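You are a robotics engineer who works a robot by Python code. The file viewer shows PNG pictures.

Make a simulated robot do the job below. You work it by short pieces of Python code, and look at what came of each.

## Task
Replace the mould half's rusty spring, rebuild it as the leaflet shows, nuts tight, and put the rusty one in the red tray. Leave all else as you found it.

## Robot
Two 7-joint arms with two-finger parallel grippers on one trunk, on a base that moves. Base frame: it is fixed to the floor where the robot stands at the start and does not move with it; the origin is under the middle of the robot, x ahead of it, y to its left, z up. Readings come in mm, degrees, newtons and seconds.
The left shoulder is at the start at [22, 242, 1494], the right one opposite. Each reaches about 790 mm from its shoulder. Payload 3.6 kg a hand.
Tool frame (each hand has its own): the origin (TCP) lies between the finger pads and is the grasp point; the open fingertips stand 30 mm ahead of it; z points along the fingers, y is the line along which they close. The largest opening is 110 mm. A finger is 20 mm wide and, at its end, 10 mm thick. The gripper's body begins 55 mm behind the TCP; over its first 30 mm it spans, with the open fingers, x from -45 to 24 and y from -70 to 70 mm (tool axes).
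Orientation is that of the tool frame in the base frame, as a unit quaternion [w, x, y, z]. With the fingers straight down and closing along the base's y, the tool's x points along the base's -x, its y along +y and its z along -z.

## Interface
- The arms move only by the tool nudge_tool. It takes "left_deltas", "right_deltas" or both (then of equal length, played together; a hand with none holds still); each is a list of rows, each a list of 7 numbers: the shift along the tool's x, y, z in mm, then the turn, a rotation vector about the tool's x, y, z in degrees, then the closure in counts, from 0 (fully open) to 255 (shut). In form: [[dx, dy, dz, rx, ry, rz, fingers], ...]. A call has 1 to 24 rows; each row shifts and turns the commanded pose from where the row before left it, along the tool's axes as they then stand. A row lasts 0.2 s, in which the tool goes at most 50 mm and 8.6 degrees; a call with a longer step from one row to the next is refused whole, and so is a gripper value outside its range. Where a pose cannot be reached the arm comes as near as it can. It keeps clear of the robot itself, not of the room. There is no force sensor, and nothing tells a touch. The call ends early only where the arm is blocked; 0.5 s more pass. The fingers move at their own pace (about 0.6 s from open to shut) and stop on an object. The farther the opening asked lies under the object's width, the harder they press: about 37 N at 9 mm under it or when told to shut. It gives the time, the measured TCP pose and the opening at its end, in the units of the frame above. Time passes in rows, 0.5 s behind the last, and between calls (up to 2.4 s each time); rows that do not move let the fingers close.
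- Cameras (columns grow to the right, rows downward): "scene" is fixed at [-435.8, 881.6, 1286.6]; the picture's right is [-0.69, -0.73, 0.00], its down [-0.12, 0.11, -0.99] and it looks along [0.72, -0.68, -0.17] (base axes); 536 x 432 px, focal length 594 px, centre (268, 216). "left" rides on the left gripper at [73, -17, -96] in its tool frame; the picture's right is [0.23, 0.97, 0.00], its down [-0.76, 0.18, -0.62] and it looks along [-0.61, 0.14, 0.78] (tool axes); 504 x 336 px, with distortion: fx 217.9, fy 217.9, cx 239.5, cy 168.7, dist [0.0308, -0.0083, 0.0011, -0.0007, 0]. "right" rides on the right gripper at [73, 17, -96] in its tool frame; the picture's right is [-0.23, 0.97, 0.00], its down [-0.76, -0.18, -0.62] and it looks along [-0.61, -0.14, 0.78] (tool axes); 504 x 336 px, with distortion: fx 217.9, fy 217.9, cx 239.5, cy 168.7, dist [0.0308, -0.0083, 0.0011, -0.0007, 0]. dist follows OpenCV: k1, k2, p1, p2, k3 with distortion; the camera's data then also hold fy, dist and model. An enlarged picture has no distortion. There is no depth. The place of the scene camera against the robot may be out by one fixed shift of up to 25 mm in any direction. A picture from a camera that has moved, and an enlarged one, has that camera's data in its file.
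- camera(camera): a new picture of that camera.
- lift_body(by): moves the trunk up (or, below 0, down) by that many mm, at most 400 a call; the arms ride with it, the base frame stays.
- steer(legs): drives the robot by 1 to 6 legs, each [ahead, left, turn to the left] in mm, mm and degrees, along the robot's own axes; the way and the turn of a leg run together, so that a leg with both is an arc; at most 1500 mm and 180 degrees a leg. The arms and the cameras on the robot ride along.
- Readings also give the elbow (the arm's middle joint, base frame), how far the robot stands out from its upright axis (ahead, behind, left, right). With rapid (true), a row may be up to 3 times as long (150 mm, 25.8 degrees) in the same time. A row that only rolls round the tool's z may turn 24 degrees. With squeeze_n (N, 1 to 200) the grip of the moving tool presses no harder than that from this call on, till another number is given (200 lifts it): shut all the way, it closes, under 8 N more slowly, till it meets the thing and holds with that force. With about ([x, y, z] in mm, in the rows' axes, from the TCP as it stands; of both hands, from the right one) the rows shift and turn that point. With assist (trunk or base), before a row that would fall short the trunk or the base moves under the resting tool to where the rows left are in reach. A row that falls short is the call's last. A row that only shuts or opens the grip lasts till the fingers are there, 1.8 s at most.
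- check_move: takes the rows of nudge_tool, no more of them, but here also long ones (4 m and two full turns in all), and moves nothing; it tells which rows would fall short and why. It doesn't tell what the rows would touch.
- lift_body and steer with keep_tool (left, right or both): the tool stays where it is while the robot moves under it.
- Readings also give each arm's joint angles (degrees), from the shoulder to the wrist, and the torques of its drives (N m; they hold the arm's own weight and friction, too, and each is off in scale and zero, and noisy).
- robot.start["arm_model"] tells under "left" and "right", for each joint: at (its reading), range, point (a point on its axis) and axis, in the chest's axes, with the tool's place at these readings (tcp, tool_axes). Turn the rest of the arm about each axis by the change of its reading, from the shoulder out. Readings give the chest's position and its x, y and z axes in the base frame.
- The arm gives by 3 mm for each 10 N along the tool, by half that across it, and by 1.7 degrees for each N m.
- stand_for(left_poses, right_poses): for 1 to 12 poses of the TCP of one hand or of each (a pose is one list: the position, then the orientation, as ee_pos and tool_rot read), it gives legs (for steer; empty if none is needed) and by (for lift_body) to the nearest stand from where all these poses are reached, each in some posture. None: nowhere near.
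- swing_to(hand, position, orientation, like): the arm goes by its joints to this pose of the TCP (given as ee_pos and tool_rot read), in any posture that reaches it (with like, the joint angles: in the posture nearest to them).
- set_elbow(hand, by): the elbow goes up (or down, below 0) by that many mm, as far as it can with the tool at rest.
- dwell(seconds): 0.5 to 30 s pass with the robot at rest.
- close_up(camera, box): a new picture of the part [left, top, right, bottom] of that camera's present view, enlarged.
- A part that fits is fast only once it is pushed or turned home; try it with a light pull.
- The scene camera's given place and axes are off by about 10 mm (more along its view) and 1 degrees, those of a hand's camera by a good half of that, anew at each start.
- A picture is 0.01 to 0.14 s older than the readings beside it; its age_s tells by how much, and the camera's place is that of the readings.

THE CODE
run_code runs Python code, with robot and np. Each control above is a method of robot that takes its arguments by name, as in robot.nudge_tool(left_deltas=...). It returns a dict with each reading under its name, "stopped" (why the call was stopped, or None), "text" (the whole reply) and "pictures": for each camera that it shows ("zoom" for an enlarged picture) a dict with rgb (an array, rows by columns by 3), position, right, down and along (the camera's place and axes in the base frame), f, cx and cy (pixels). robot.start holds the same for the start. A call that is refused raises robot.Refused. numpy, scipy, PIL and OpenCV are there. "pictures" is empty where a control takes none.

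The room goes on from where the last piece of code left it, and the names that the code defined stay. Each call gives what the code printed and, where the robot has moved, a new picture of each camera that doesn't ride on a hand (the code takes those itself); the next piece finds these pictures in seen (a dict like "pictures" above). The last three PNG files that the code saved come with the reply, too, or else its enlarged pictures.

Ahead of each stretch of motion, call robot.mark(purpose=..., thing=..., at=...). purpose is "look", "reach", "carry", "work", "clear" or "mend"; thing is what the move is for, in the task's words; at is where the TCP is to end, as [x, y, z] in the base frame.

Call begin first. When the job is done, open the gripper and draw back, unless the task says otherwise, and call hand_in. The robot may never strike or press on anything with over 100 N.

Request:
begin()

```text
The code runs in /workdir/runs/start0.
t: 0.0
left_ee_pos: [400.2, 97.1, 1103.2]
left_tool_rot: [-0.001, 0.0, 1.0, 0.0]
left_opening: 109.6
left_joint angles: [20.5, -0.4, -26.5, 94.3, 68.7, -147.3, 88.3]
left_joint torques: [11.26, -2.71, 0.99, 5.99, 0.02, -0.07, -0.03]
left_elbow: [152.5, 227.3, 1210.5]
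right_ee_pos: [436.2, -306.4, 1155.3]
right_tool_rot: [0.0, 0.0, 1.0, 0.001]
right_opening: 109.8
right_joint angles: [29.3, -12.5, 24.9, 96.6, 84.3, 160.1, 80.2]
right_joint torques: [12.61, 0.14, -1.87, 3.58, -0.08, -0.07, 0.0]
right_elbow: [191.0, -185.9, 1236.8]
trunk travel left (down, up): [-607.0, 156.0]
robot x, y, heading: [0.1, 1.2, 0.1]
stands out: [486.0, 270.0, 302.0, 376.0]
chest position: [3.1, -1.0, 1493.8]
chest axes: [[1.0, 0.0, -0.0066], [0.0, 1.0, 0.0], [0.0066, 0.0, 1.0]]
at 0 s; pictures: scene
```

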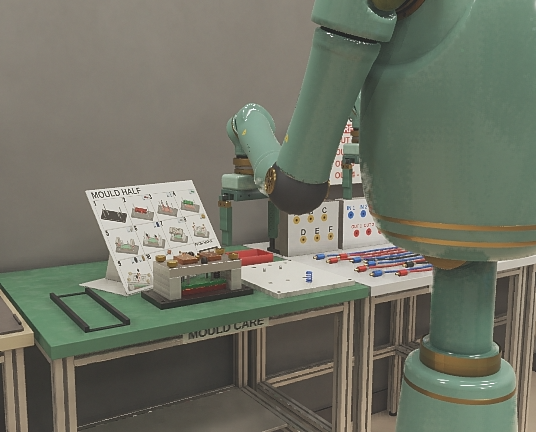

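```python
from PIL import Image
import json
print({k:(v if k not in('pictures',) else list(v.keys())) for k,v in robot.start.items() if k!='text'})
def save(p,name,scale=1):
    im=Image.fromarray(p['rgb'])
    if scale!=1: im=im.resize((im.width*scale,im.height*scale),Image.LANCZOS)
    im.save(name)
r=robot.close_up(camera='scene',box=[75,170,235,300]); print(r['text']); z=r['pictures']['zoom']; print(z['rgb'].shape,{k:v for k,v in z.items() if k!='rgb'})
save(z,'a.png')
for c in('left','right'):
    r=robot.camera(camera=c); p=r['pictures'][c]; print({k:v for k,v in p.items() if k!='rgb'}); save(p,c+'.png',2)
```

```text
{'stopped': None, 't': 0.0, 'left_ee_pos': [400.2, 97.1, 1103.2], 'left_tool_rot': [-0.001, 0.0, 1.0, 0.0], 'left_opening': 109.6, 'left_joint angles': [20.5, -0.4, -26.5, 94.3, 68.7, -147.3, 88.3], 'left_joint torques': [11.26, -2.71, 0.99, 5.99, 0.02, -0.07, -0.03], 'left_elbow': [152.5, 227.3, 1210.5], 'right_ee_pos': [436.2, -306.4, 1155.3], 'right_tool_rot': [0.0, 0.0, 1.0, 0.001], 'right_opening': 109.8, 'right_joint angles': [29.3, -12.5, 24.9, 96.6, 84.3, 160.1, 80.2], 'right_joint torques': [12.61, 0.14, -1.87, 3.58, -0.08, -0.07, 0.0], 'right_elbow': [191.0, -185.9, 1236.8], 'trunk travel left (down, up)': [-607.0, 156.0], 'robot x, y, heading': [0.1, 1.2, 0.1], 'stands out': [486.0, 270.0, 302.0, 376.0], 'chest position': [3.1, -1.0, 1493.8], 'chest axes': [[1.0, 0.0, -0.0066], [0.0, 1.0, 0.0], [0.0066, 0.0, 1.0]], 'pictures': ['scene', 'right', 'left'], 'arm_model': {'left': {'at': [20.48, -0.41, -26.48, 94.26, 68.73, -147.26, 88.29], 'range': [[-66.0, 170.0], [-23.0, 147.0], [-147.0, 147.0], [2.0, 144.0], [-164.0, 164.0], [-164.0, 164.0], [-172.0, 172.0]], 'point': [[19.5, 173.7, 0.2], [19.5, 241.8, 0.2], [52.2, 241.1, -87.4], [153.2, 226.5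, -282.7], [239.7, 184.4, -273.8], [398.1, 97.4, -198.4], [398.5, 97.5, -253.4]], 'axis': [[0.0, -1.0, 0.0], [0.9366, 0.0, 0.3503], [-0.3503, 0.0072, 0.9366], [-0.4199, -0.8951, -0.1501], [-0.8089, 0.4441, -0.3852], [-0.8685, -0.0265, 0.4949], [-0.006, -0.0004, 1.0]], 'slides': [False, False, False, False, False, False, False], 'tcp': [399.3, 97.5, -388.4], 'tool_axes': [[-1.0, -0.0005, -0.006], [-0.0005, 1.0, 0.0004], [0.006, 0.0004, -1.0]]}, 'right': {'at': [29.34, -12.53, 24.88, 96.59, 84.32, 160.15, 80.2], 'range': [[-66.0, 170.0], [-23.0, 147.0], [-147.0, 147.0], [2.0, 144.0], [-164.0, 164.0], [-164.0, 164.0], [-172.0, 172.0]], 'point': [[19.5, -173.6, 0.3], [19.5, -241.6, 0.3], [64.3, -221.3, -79.4], [193.2, -186.0, -254.5], [281.2, -221.0, -235.5], [433.0, -305.7, -145.3], [433.4, -305.7, -200.3]], 'axis': [[0.0, -1.0, 0.0], [-0.8715, 0.0, -0.4903], [0.4786, 0.2168, -0.8508], [-0.2703, -0.8856, -0.3777], [0.7749, -0.4329, 0.4605], [0.8568, -0.1474, -0.4942], [0.007, 0.0001, -1.0]], 'slides': [False, False, False, False, False, False, False], 'tcp': [434.3, -305.7, -335.3], 'tool_axes': [[-1.0, 0.0001, -0.007], [0.0001, 1.0, 0.0001], [0.007, 0.0001, -1.0]]}}}
3.32 times; it has an f, cx and cy of its own
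(432, 536, 3) {'position': array([-435.8,  881.6, 1286.6]), 'right': array([-0.6851, -0.7285,  0.    ]), 'down': array([-0.1207,  0.1135, -0.9862]), 'along': array([ 0.7184, -0.6756, -0.1657]), 'f': 1972.1, 'cx': 643.5, 'cy': 152.9, 'age_s': 0.024}
{'position': array([ 327.5,   79.5, 1197.6]), 'right': array([-2.269e-01,  9.739e-01,  8.000e-04]), 'down': array([0.7624, 0.1771, 0.6224]), 'along': array([ 0.606 ,  0.1418, -0.7828]), 'f': 217.9, 'cx': 239.5, 'cy': 168.7, 'fy': 217.9, 'dist': array([ 0.0308, -0.0083,  0.0011, -0.0007,  0.    ]), 'model': 'radial', 'age_s': 0.036}
{'position': array([ 362.7, -288.5, 1250.8]), 'right': array([ 2.271e-01,  9.739e-01, -3.000e-04]), 'down': array([ 0.7622, -0.1775,  0.6226]), 'along': array([ 0.6063, -0.1416, -0.7826]), 'f': 217.9, 'cx': 239.5, 'cy': 168.7, 'fy': 217.9, 'dist': array([ 0.0308, -0.0083,  0.0011, -0.0007,  0.    ]), 'model': 'radial', 'age_s': 0.049}
at 0 s; pictures: a.png, left.png, right.png
```

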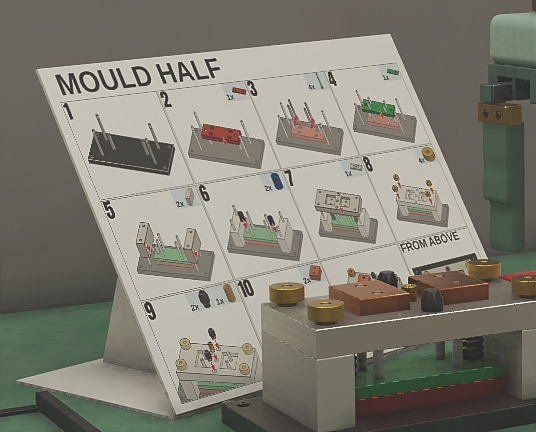

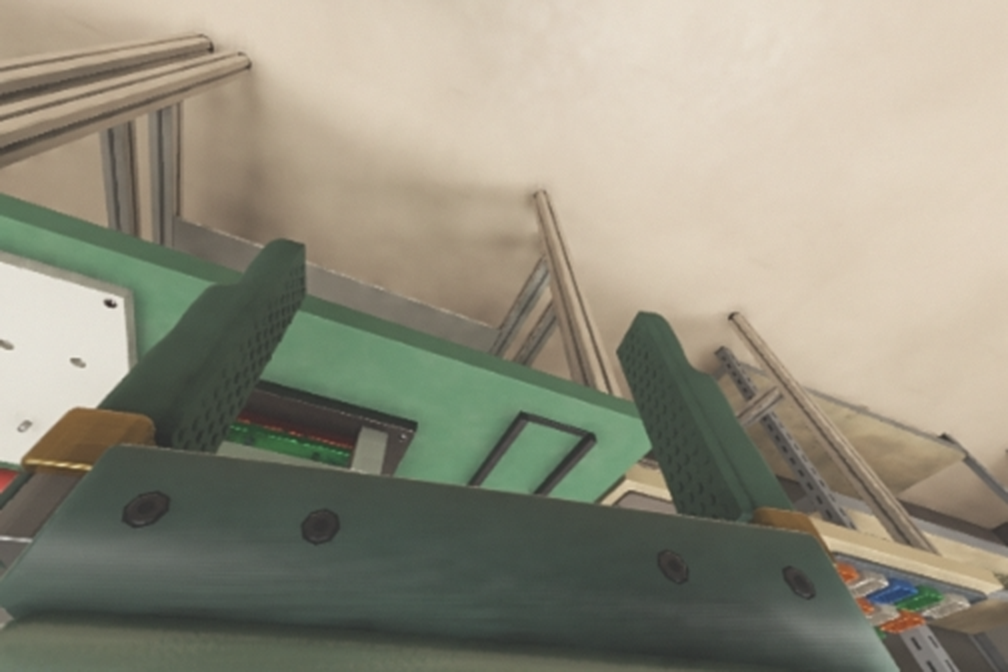

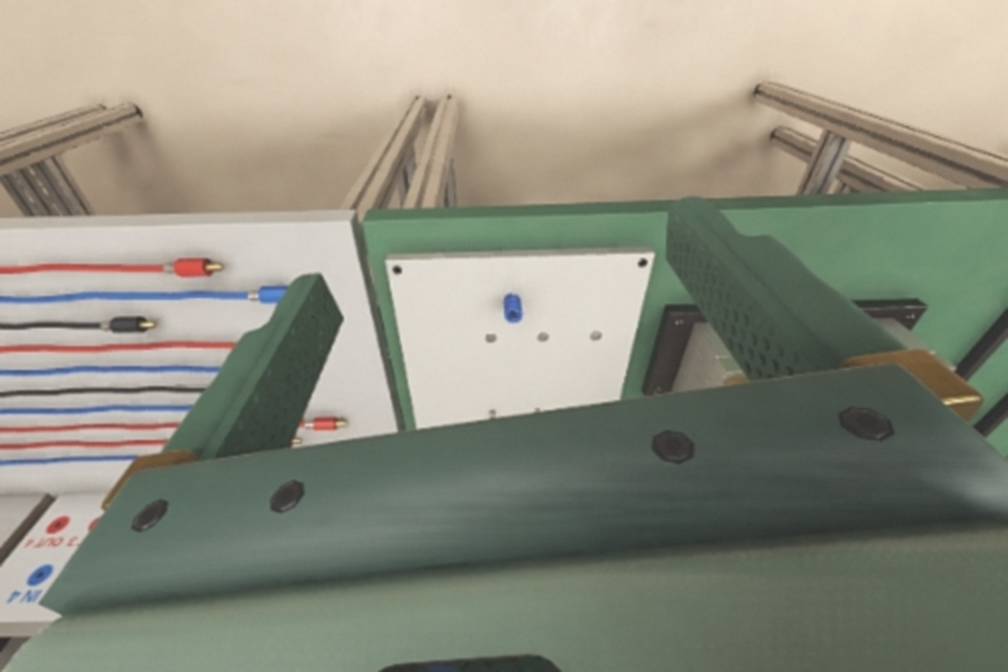

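```python
def zoom(cam,box,name,scale=2):
    r=robot.close_up(camera=cam,box=[int(b) for b in box]); z=r['pictures']['zoom']; save(z,name,scale); return z
z1=zoom('scene',[85,180,155,236],'a.png')
z2=zoom('scene',[140,178,210,234],'b.png')
z3=zoom('scene',[100,220,180,296],'c.png')
```

```text
at 0 s; pictures: a.png, b.png, c.png
```

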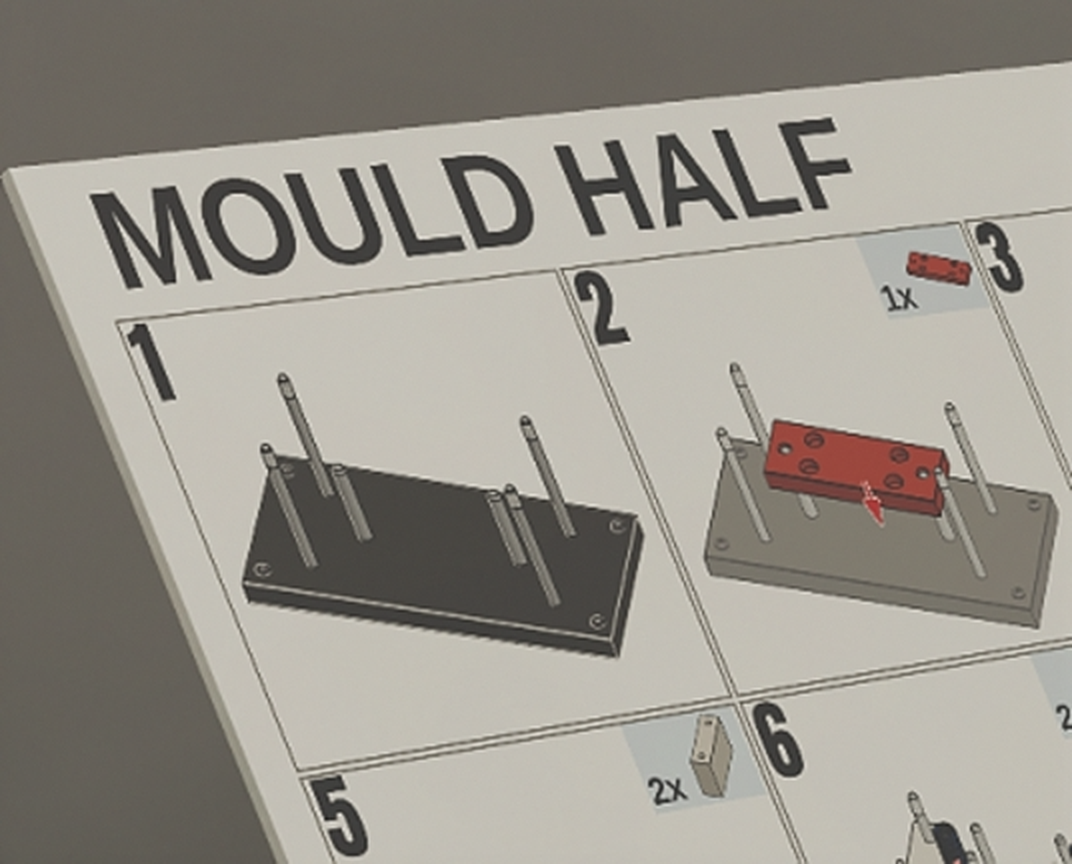

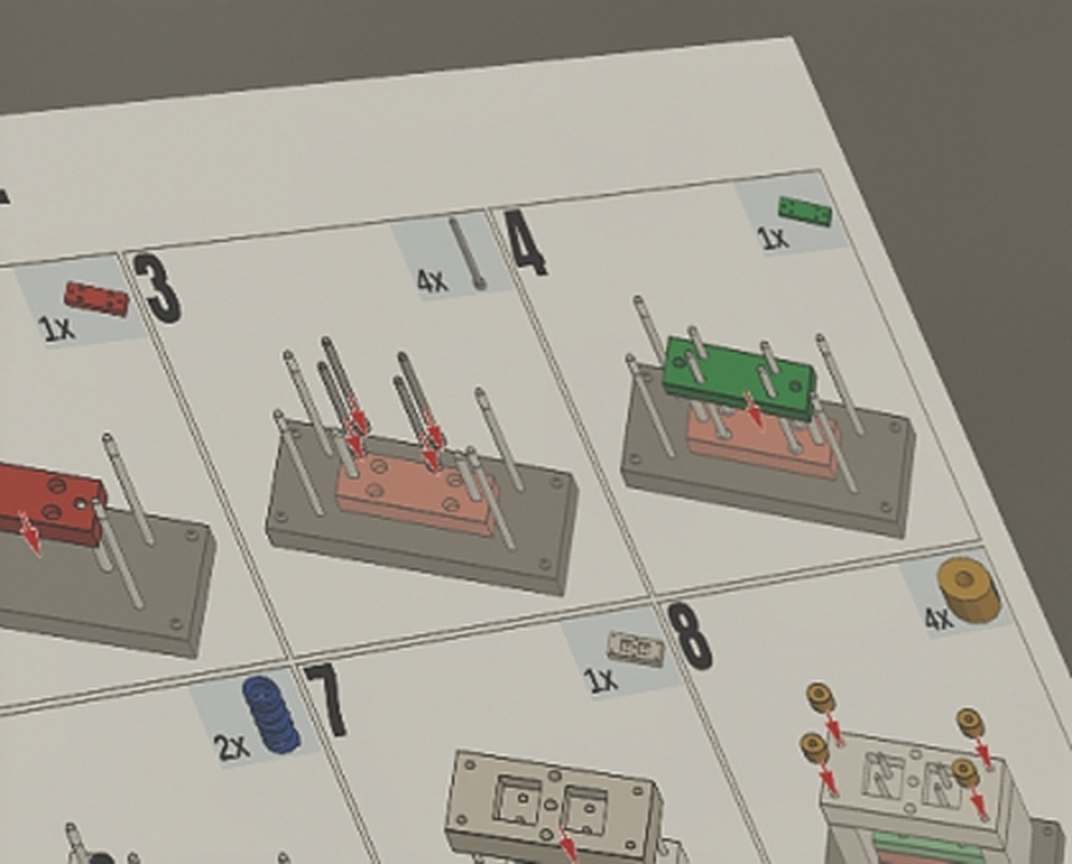

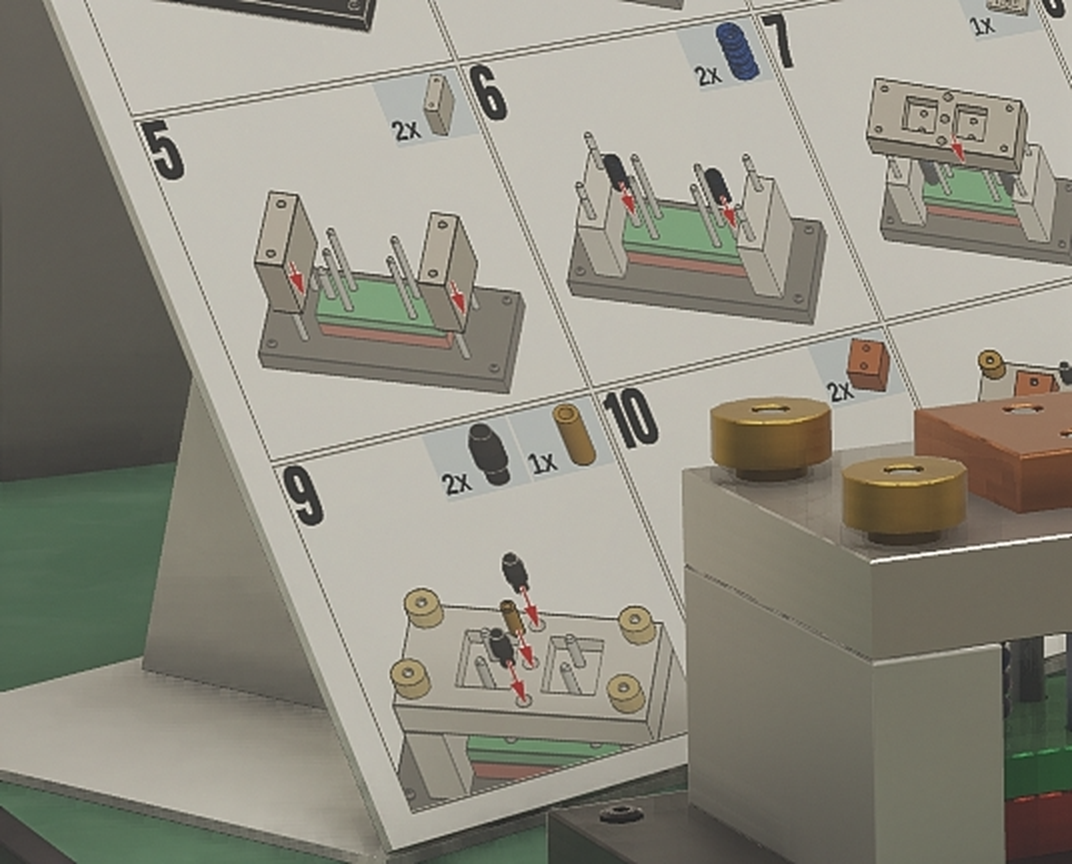

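```python
z4=zoom('scene',[150,205,226,266],'a.png')
z5=zoom('scene',[138,230,258,320],'b.png')
z6=zoom('scene',[230,225,370,320],'c.png')
```

```text
at 0 s; pictures: a.png, b.png, c.png
```

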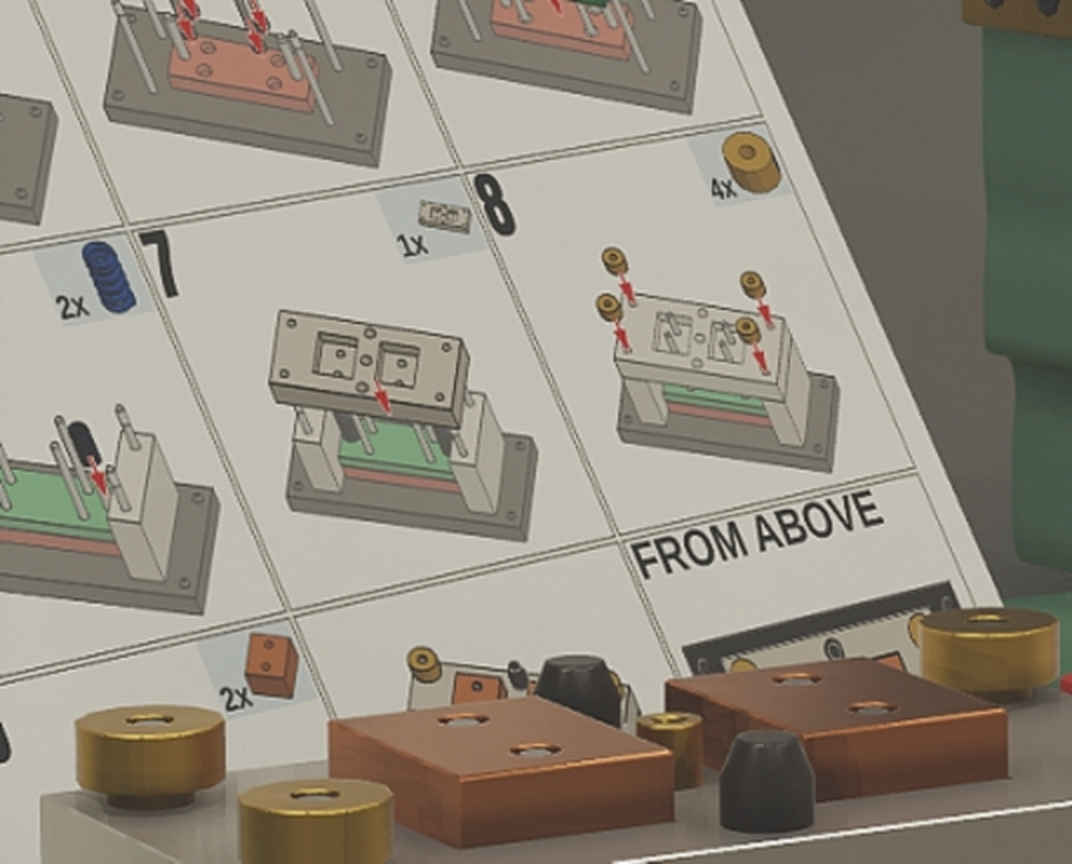

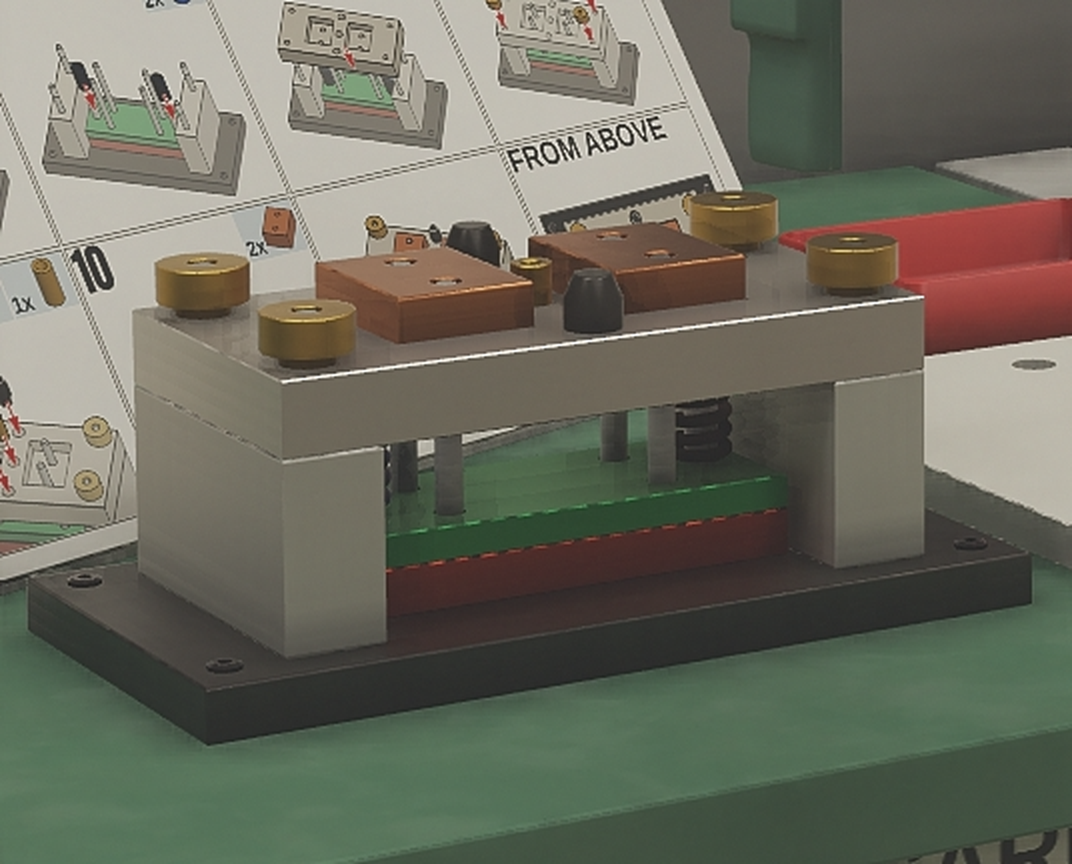

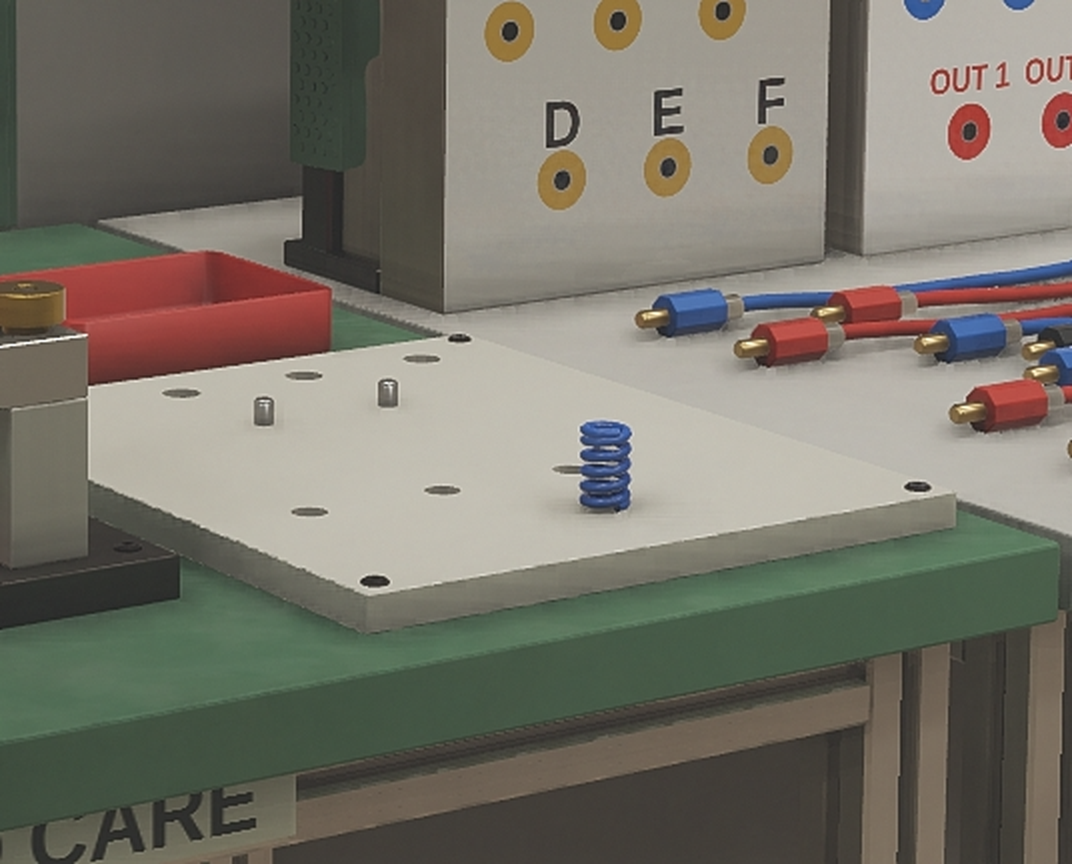

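```python
z=zoom('scene',[172,268,232,300],'a.png')
z=zoom('scene',[150,245,200,285],'b.png')
z=zoom('scene',[30,265,160,345],'c.png')
```

```text
at 0 s; pictures: a.png, b.png, c.png
```

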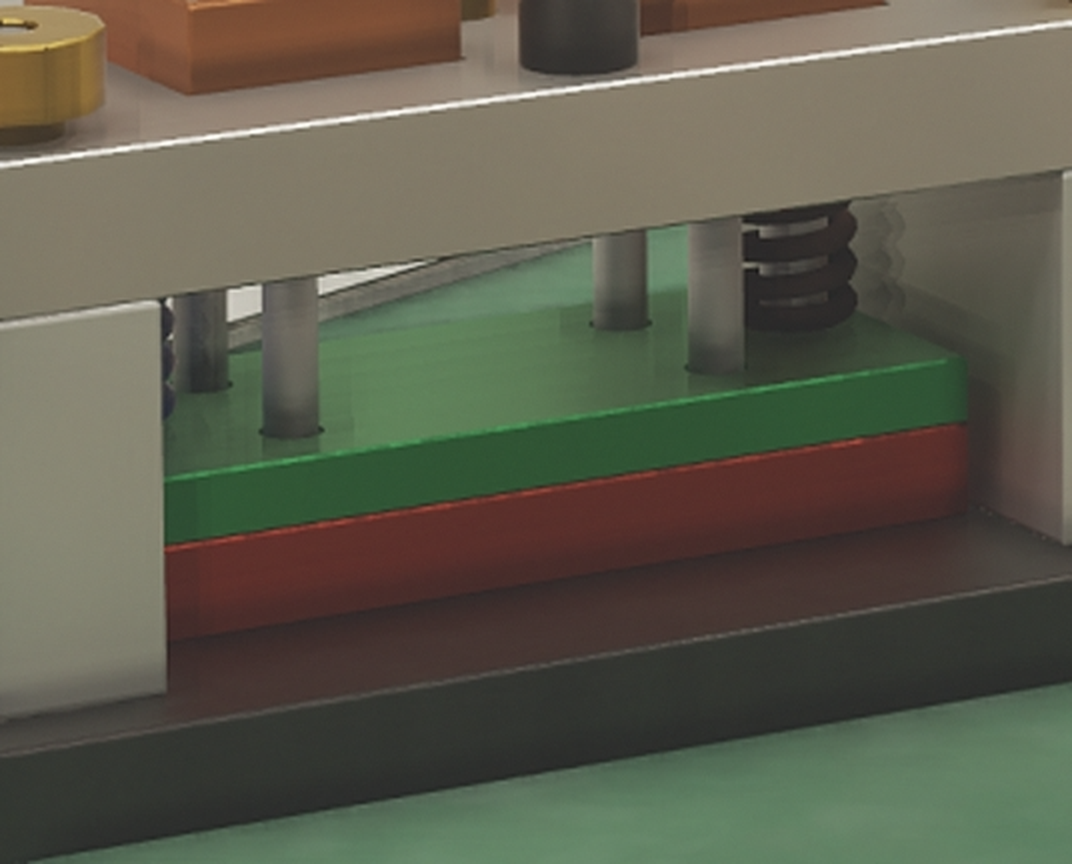

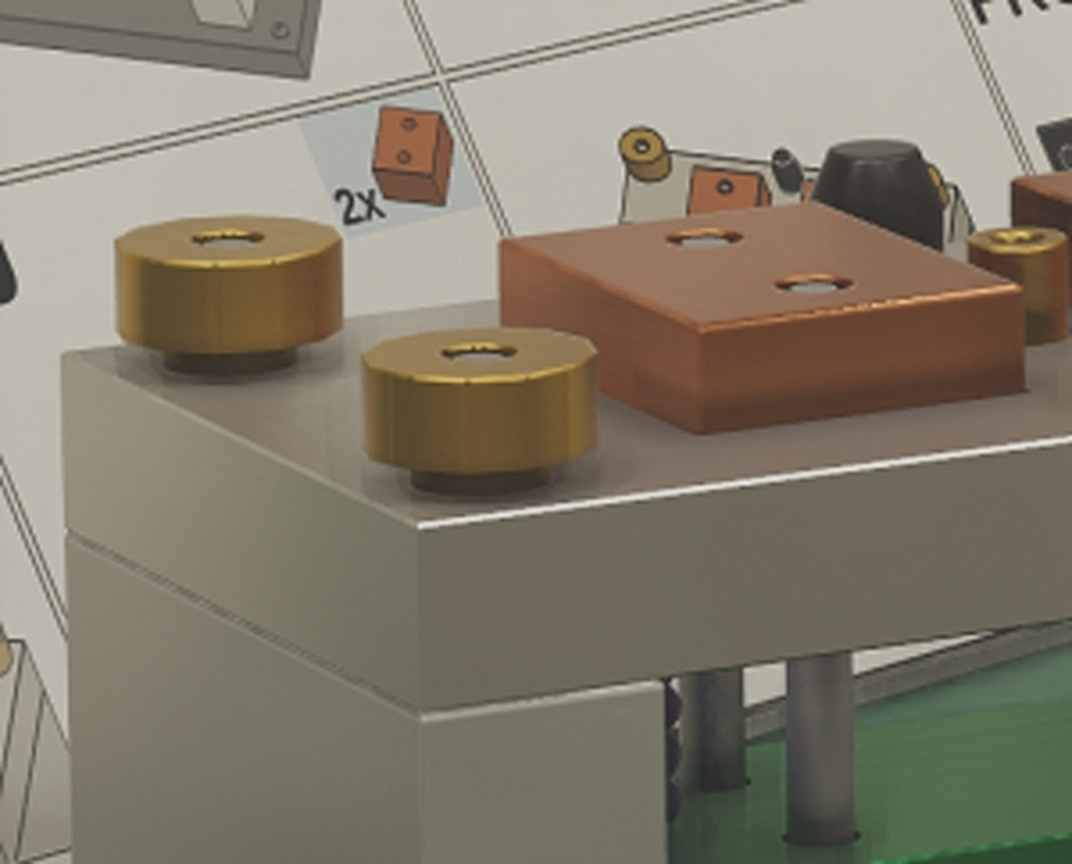

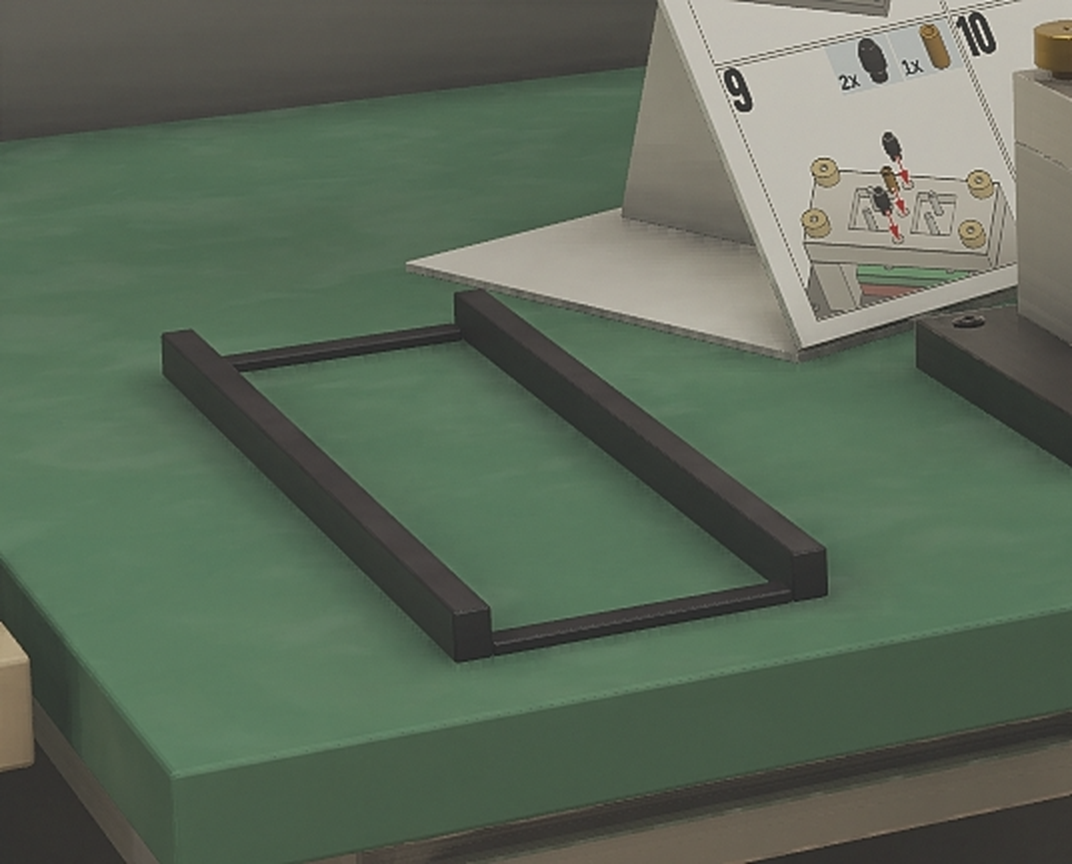

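```python
import cv2
from scipy.spatial.transform import Rotation as Rot
def ray(p,u,v):
    if 'dist' in p and p.get('dist') is not None:
        K=np.array([[p['f'],0,p['cx']],[0,p.get('fy',p['f']),p['cy']],[0,0,1.]])
        x,y=cv2.undistortPoints(np.array([[[u,v]]],float),K,np.array(p['dist'],float))[0,0]
    else:
        x=(u-p['cx'])/p['f']; y=(v-p['cy'])/p['f']
    d=x*np.array(p['right'])+y*np.array(p['down'])+np.array(p['along'])
    return np.array(p['position'],float),d/np.linalg.norm(d)
def onz(p,u,v,z):
    o,d=ray(p,u,v); return o+d*(z-o[2])/d[2]
def tri(obs):
    A=np.zeros((3,3));b=np.zeros(3);rs=[]
    for p,u,v in obs:
        o,d=ray(p,u,v); M=np.eye(3)-np.outer(d,d); A+=M;b+=M@o; rs.append((o,M))
    X=np.linalg.solve(A,b); return X,[float(np.linalg.norm(M@(X-o))) for o,M in rs]
def proj(p,X):
    X=np.atleast_2d(X)-np.array(p['position']); c=np.stack([X@p['right'],X@p['down'],X@p['along']],1)
    x=c[:,0]/c[:,2];y=c[:,1]/c[:,2]
    if 'dist' in p and p.get('dist') is not None:
        k1,k2,p1,p2,k3=p['dist']; r2=x*x+y*y; k=1+k1*r2+k2*r2*r2+k3*r2**3
        x,y=x*k+2*p1*x*y+p2*(r2+2*x*x), y*k+p1*(r2+2*y*y)+2*p2*x*y
    return np.stack([x*p['f']+p['cx'],y*p['f']+p['cy']],1)
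np.set_printoptions(precision=2,suppress=True,linewidth=160)
R0=zoom('right',[180,100,340,220],'a.png')
R1=zoom('right',[310,130,480,230],'b.png')
L0=zoom('left',[100,175,320,260],'c.png')
for p in(R0,R1,L0): print(p['rgb'].shape,p['f'],p['cx'],p['cy'])
```

```text
(332, 504, 3) 603.7 195.6 189.9
(332, 504, 3) 664.8 -214.1 131.7
(332, 504, 3) 503.8 318.4 53.8
at 0 s; pictures: a.png, b.png, c.png
```

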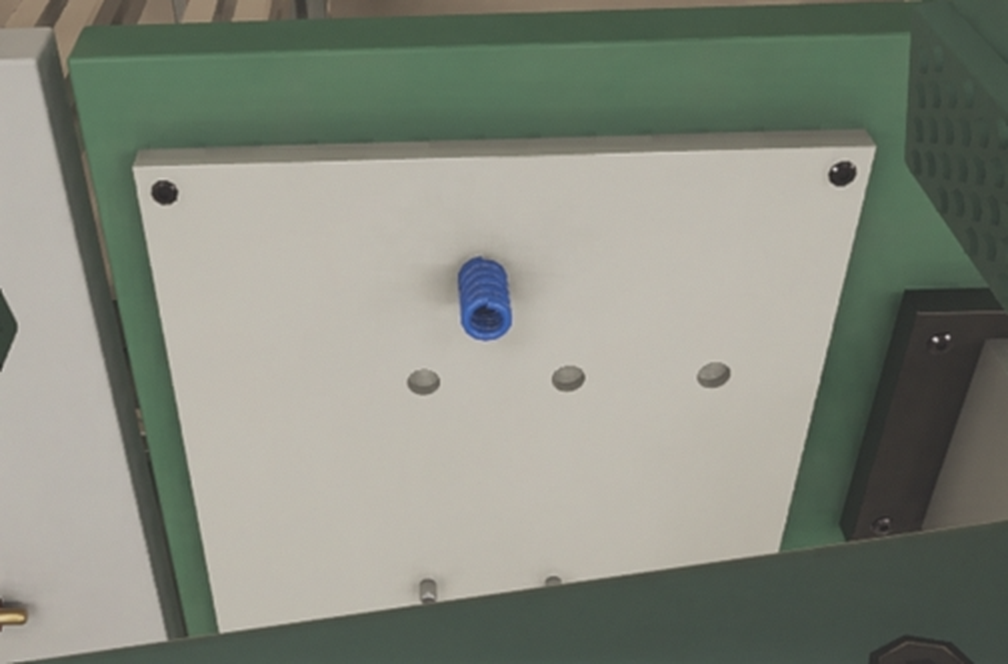

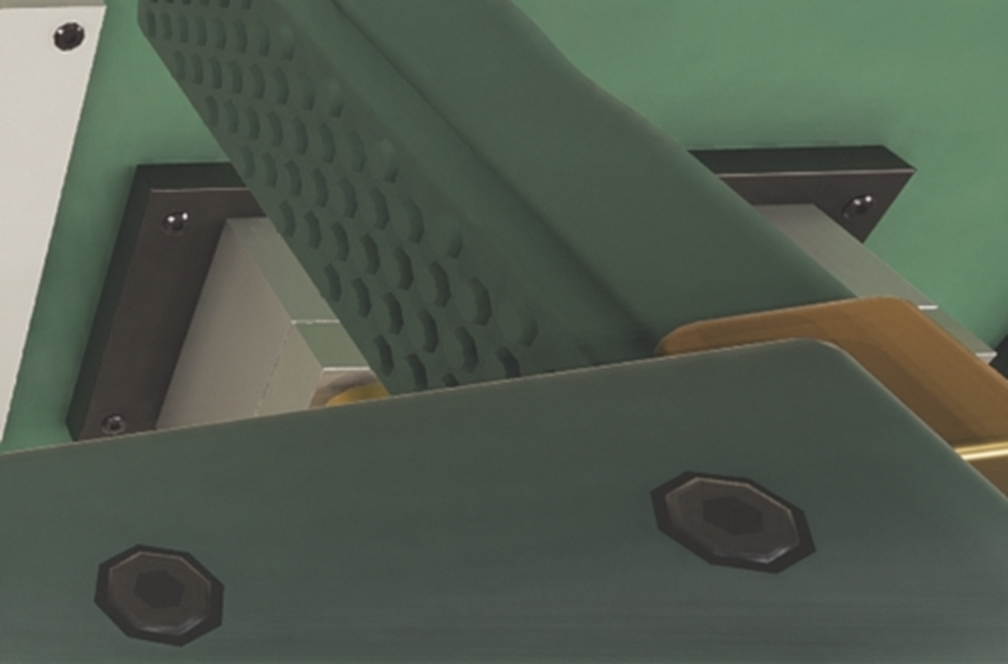

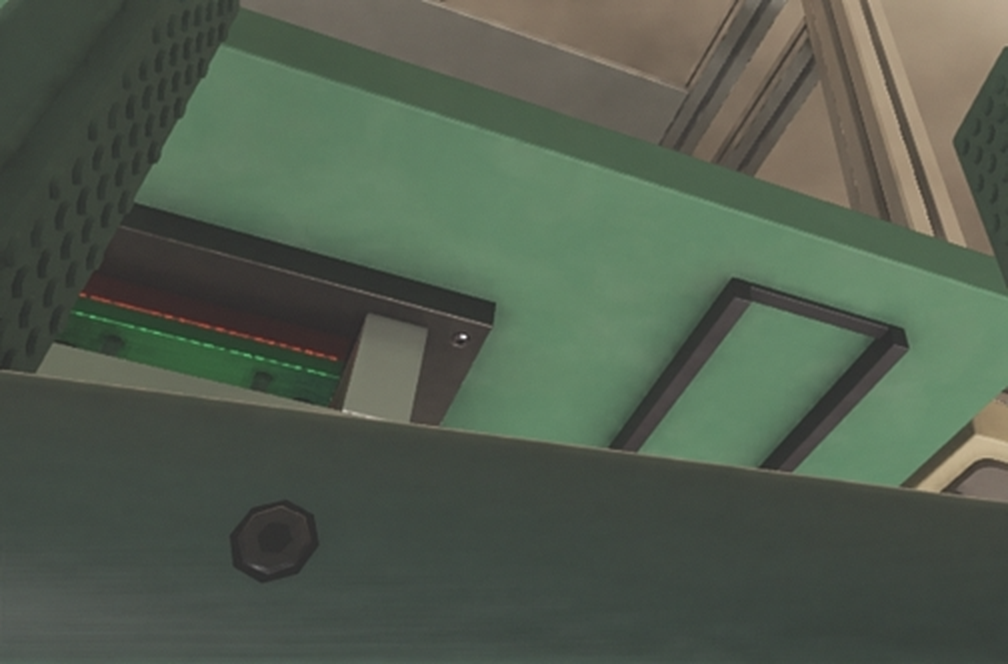

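```python
def T(*obs,s=2): 
    X,e=tri([(p,u/s,v/s) for p,u,v in obs]); return X,np.round(e,1)
L1=zoom('left',[0,120,90,240],'a.png')
print('board screw near-left',T((z6,374,581),(R0,842,173)))
print('board screw near-right',T((z6,917,487),(R0,165,192)))
print('spring top',T((z6,606,427),(R0,487,318)))
print('hole1',T((z6,309,512),(R0,714,375)))
print('hole2',T((z6,442,490),(R0,568,378)))
print('base screw near-left S,R',T((z5,224,664),(R1,858,206)))
print('base screw near-left S,L',T((z5,224,664),(L0,460,339)))
print('base screw near-left R,L',T((R1,858,206),(L0,460,339)))
print('base screw near-right S,R',T((z5,970,542),(R1,176,221)))
print('base corner near-left S,L',T((z5,207,689),(L0,492,324)),T((R1,914,170),(L0,492,324)))
```

```text
board screw near-left (array([ 631.97, -166.55,  831.2 ]), array([4.6, 4.6]))
board screw near-right (array([ 592.92, -426.3 ,  821.44]), array([14.2, 14.2]))
spring top (array([ 656.28, -312.18,  853.03]), array([7.2, 7.2]))
hole1 (array([ 725.29, -222.35,  826.05]), array([2.9, 2.9]))
hole2 (array([ 717.19, -285.5 ,  822.71]), array([5., 5.]))
base screw near-left S,R (array([756.98, 113.87, 844.35]), array([2.9, 2.9]))
base screw near-left S,L (array([800.4 ,  85.4 , 826.87]), array([1.8, 1.8]))
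base screw near-left R,L (array([730.15,  84.64, 879.87]), array([3.1, 3.1]))
base screw near-right S,R (array([ 720.16, -128.34,  834.29]), array([1.6, 1.6]))
base corner near-left S,L (array([783.83, 101.59, 826.71]), array([1.4, 1.4])) (array([718.2 ,  98.55, 878.42]), array([2.4, 2.4]))
at 0 s; pictures: a.png
```

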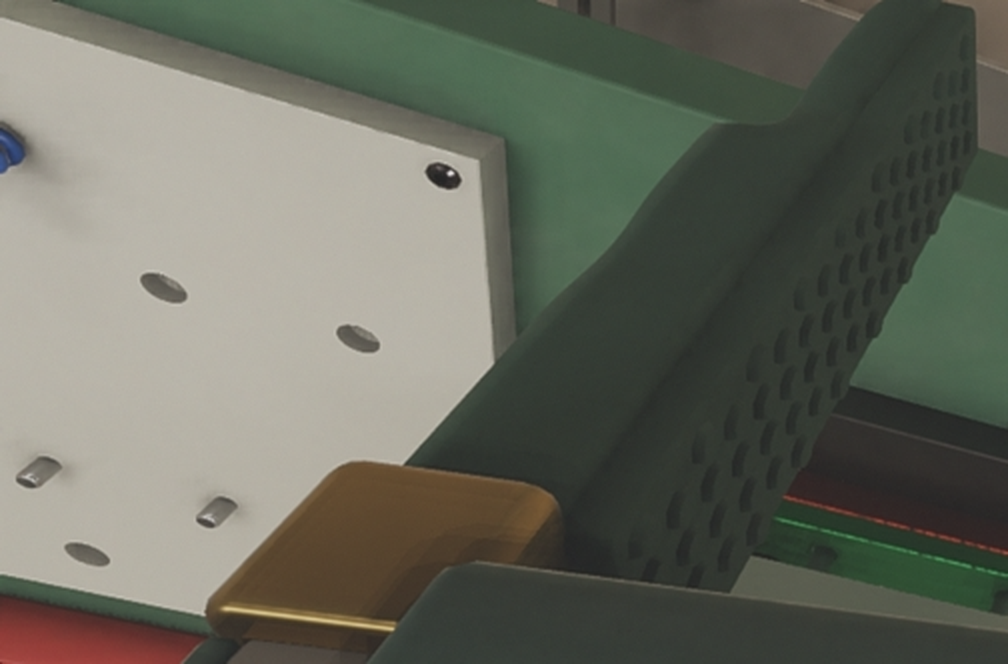

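```python
from PIL import ImageDraw
def q2R(q): return Rot.from_quat([q[1],q[2],q[3],q[0]]).as_matrix()
def R2q(R):
    q=Rot.from_matrix(R).as_quat(); return [float(q[3]),float(q[0]),float(q[1]),float(q[2])]
r=robot.camera(camera='left'); print(r.keys()); print(r['text'])
st=robot.start
def overlay(p,segs,name,scale=2,pts=()):
    im=Image.fromarray(p['rgb']); im=im.resize((im.width*scale,im.height*scale),Image.LANCZOS); d=ImageDraw.Draw(im)
    for s in segs:
        uv=proj(p,np.array(s))*scale; d.line([tuple(x) for x in uv],fill=(255,255,0),width=1)
    for X in pts:
        u,v=proj(p,X)[0]*scale; d.line([u-5,v,u+5,v],fill=(255,0,255)); d.line([u,v-5,u,v+5],fill=(255,0,255))
    im.save(name)
def fingersegs(pos,R,op):
    S=[]
    for s in(1,-1):
        y=s*op/2
        S.append([pos+R@np.array(a) for a in[(10,y,-50),(10,y,30),(-10,y,30),(-10,y,-50)]])
        S.append([pos+R@np.array(a) for a in[(10,y,30),(10,y+s*10,30),(10,y+s*10,0)]])
    return S
pl,Rl=np.array(st['left_ee_pos']),q2R(st['left_tool_rot']); pr,Rr=np.array(st['right_ee_pos']),q2R(st['right_tool_rot'])
a=zoom('left',[60,100,200,240],'a.png'); overlay(a,fingersegs(pl,Rl,109.6),'a.png')
b=zoom('left',[280,140,420,270],'b.png'); overlay(b,fingersegs(pl,Rl,109.6),'b.png')
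c=zoom('scene',[205,170,305,260],'c.png'); overlay(c,fingersegs(pl,Rl,109.6),'c.png')
```

```text
dict_keys(['stopped', 'text', 'taken', 'pictures'])
taken
at 0 s; pictures: a.png, b.png, c.png
```

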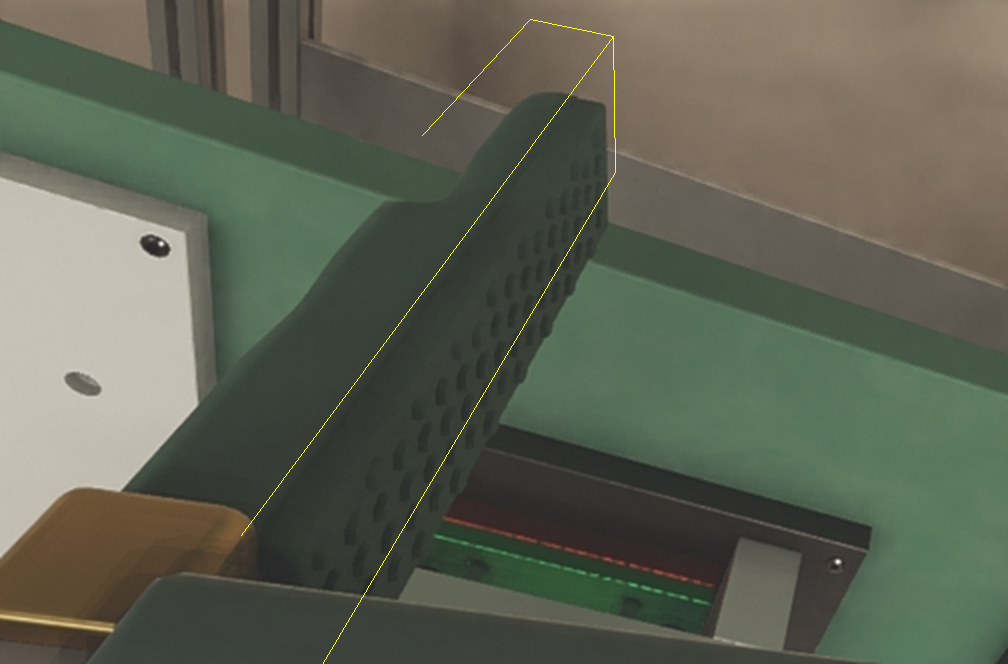

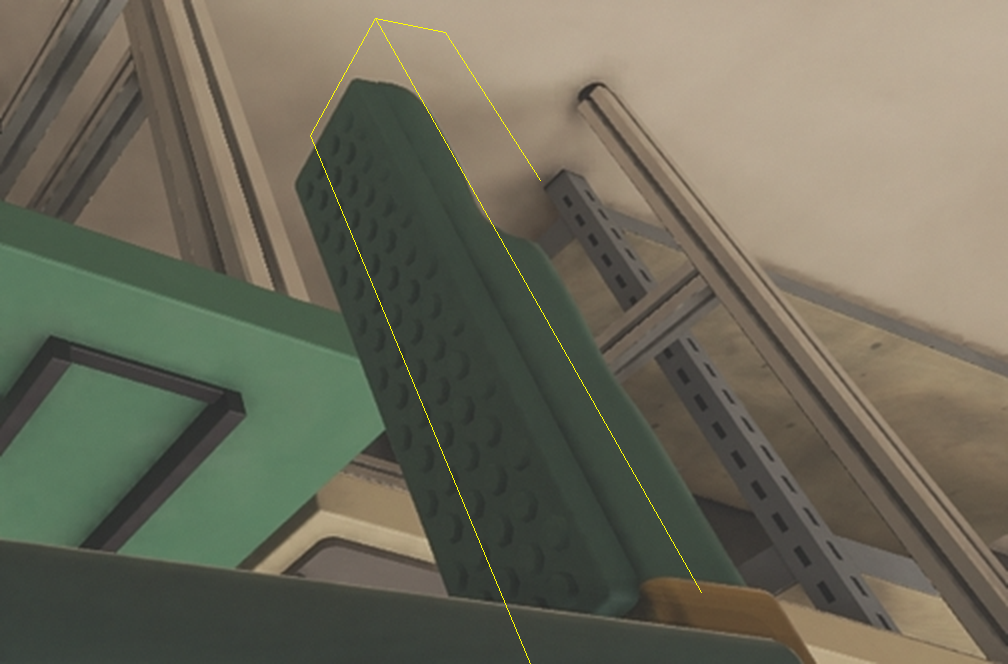

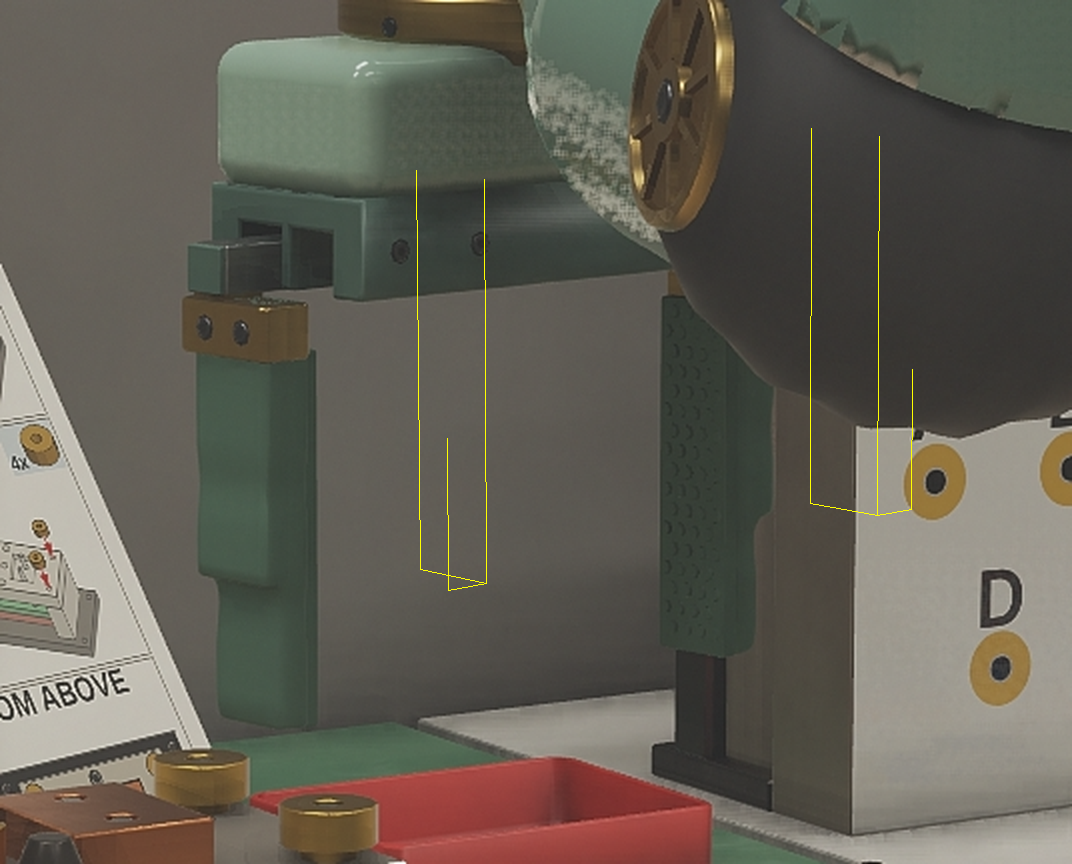

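```python
La,Lb,Sc=a,b,c
Ra=zoom('right',[110,120,200,190],'a.png')
Rb=zoom('right',[310,85,400,155],'b.png')
Sd=zoom('scene',[320,140,390,210],'c.png'); overlay(Sd,fingersegs(pr,Rr,109.8),'c.png')
```

```text
at 0 s; pictures: a.png, b.png, c.png
```

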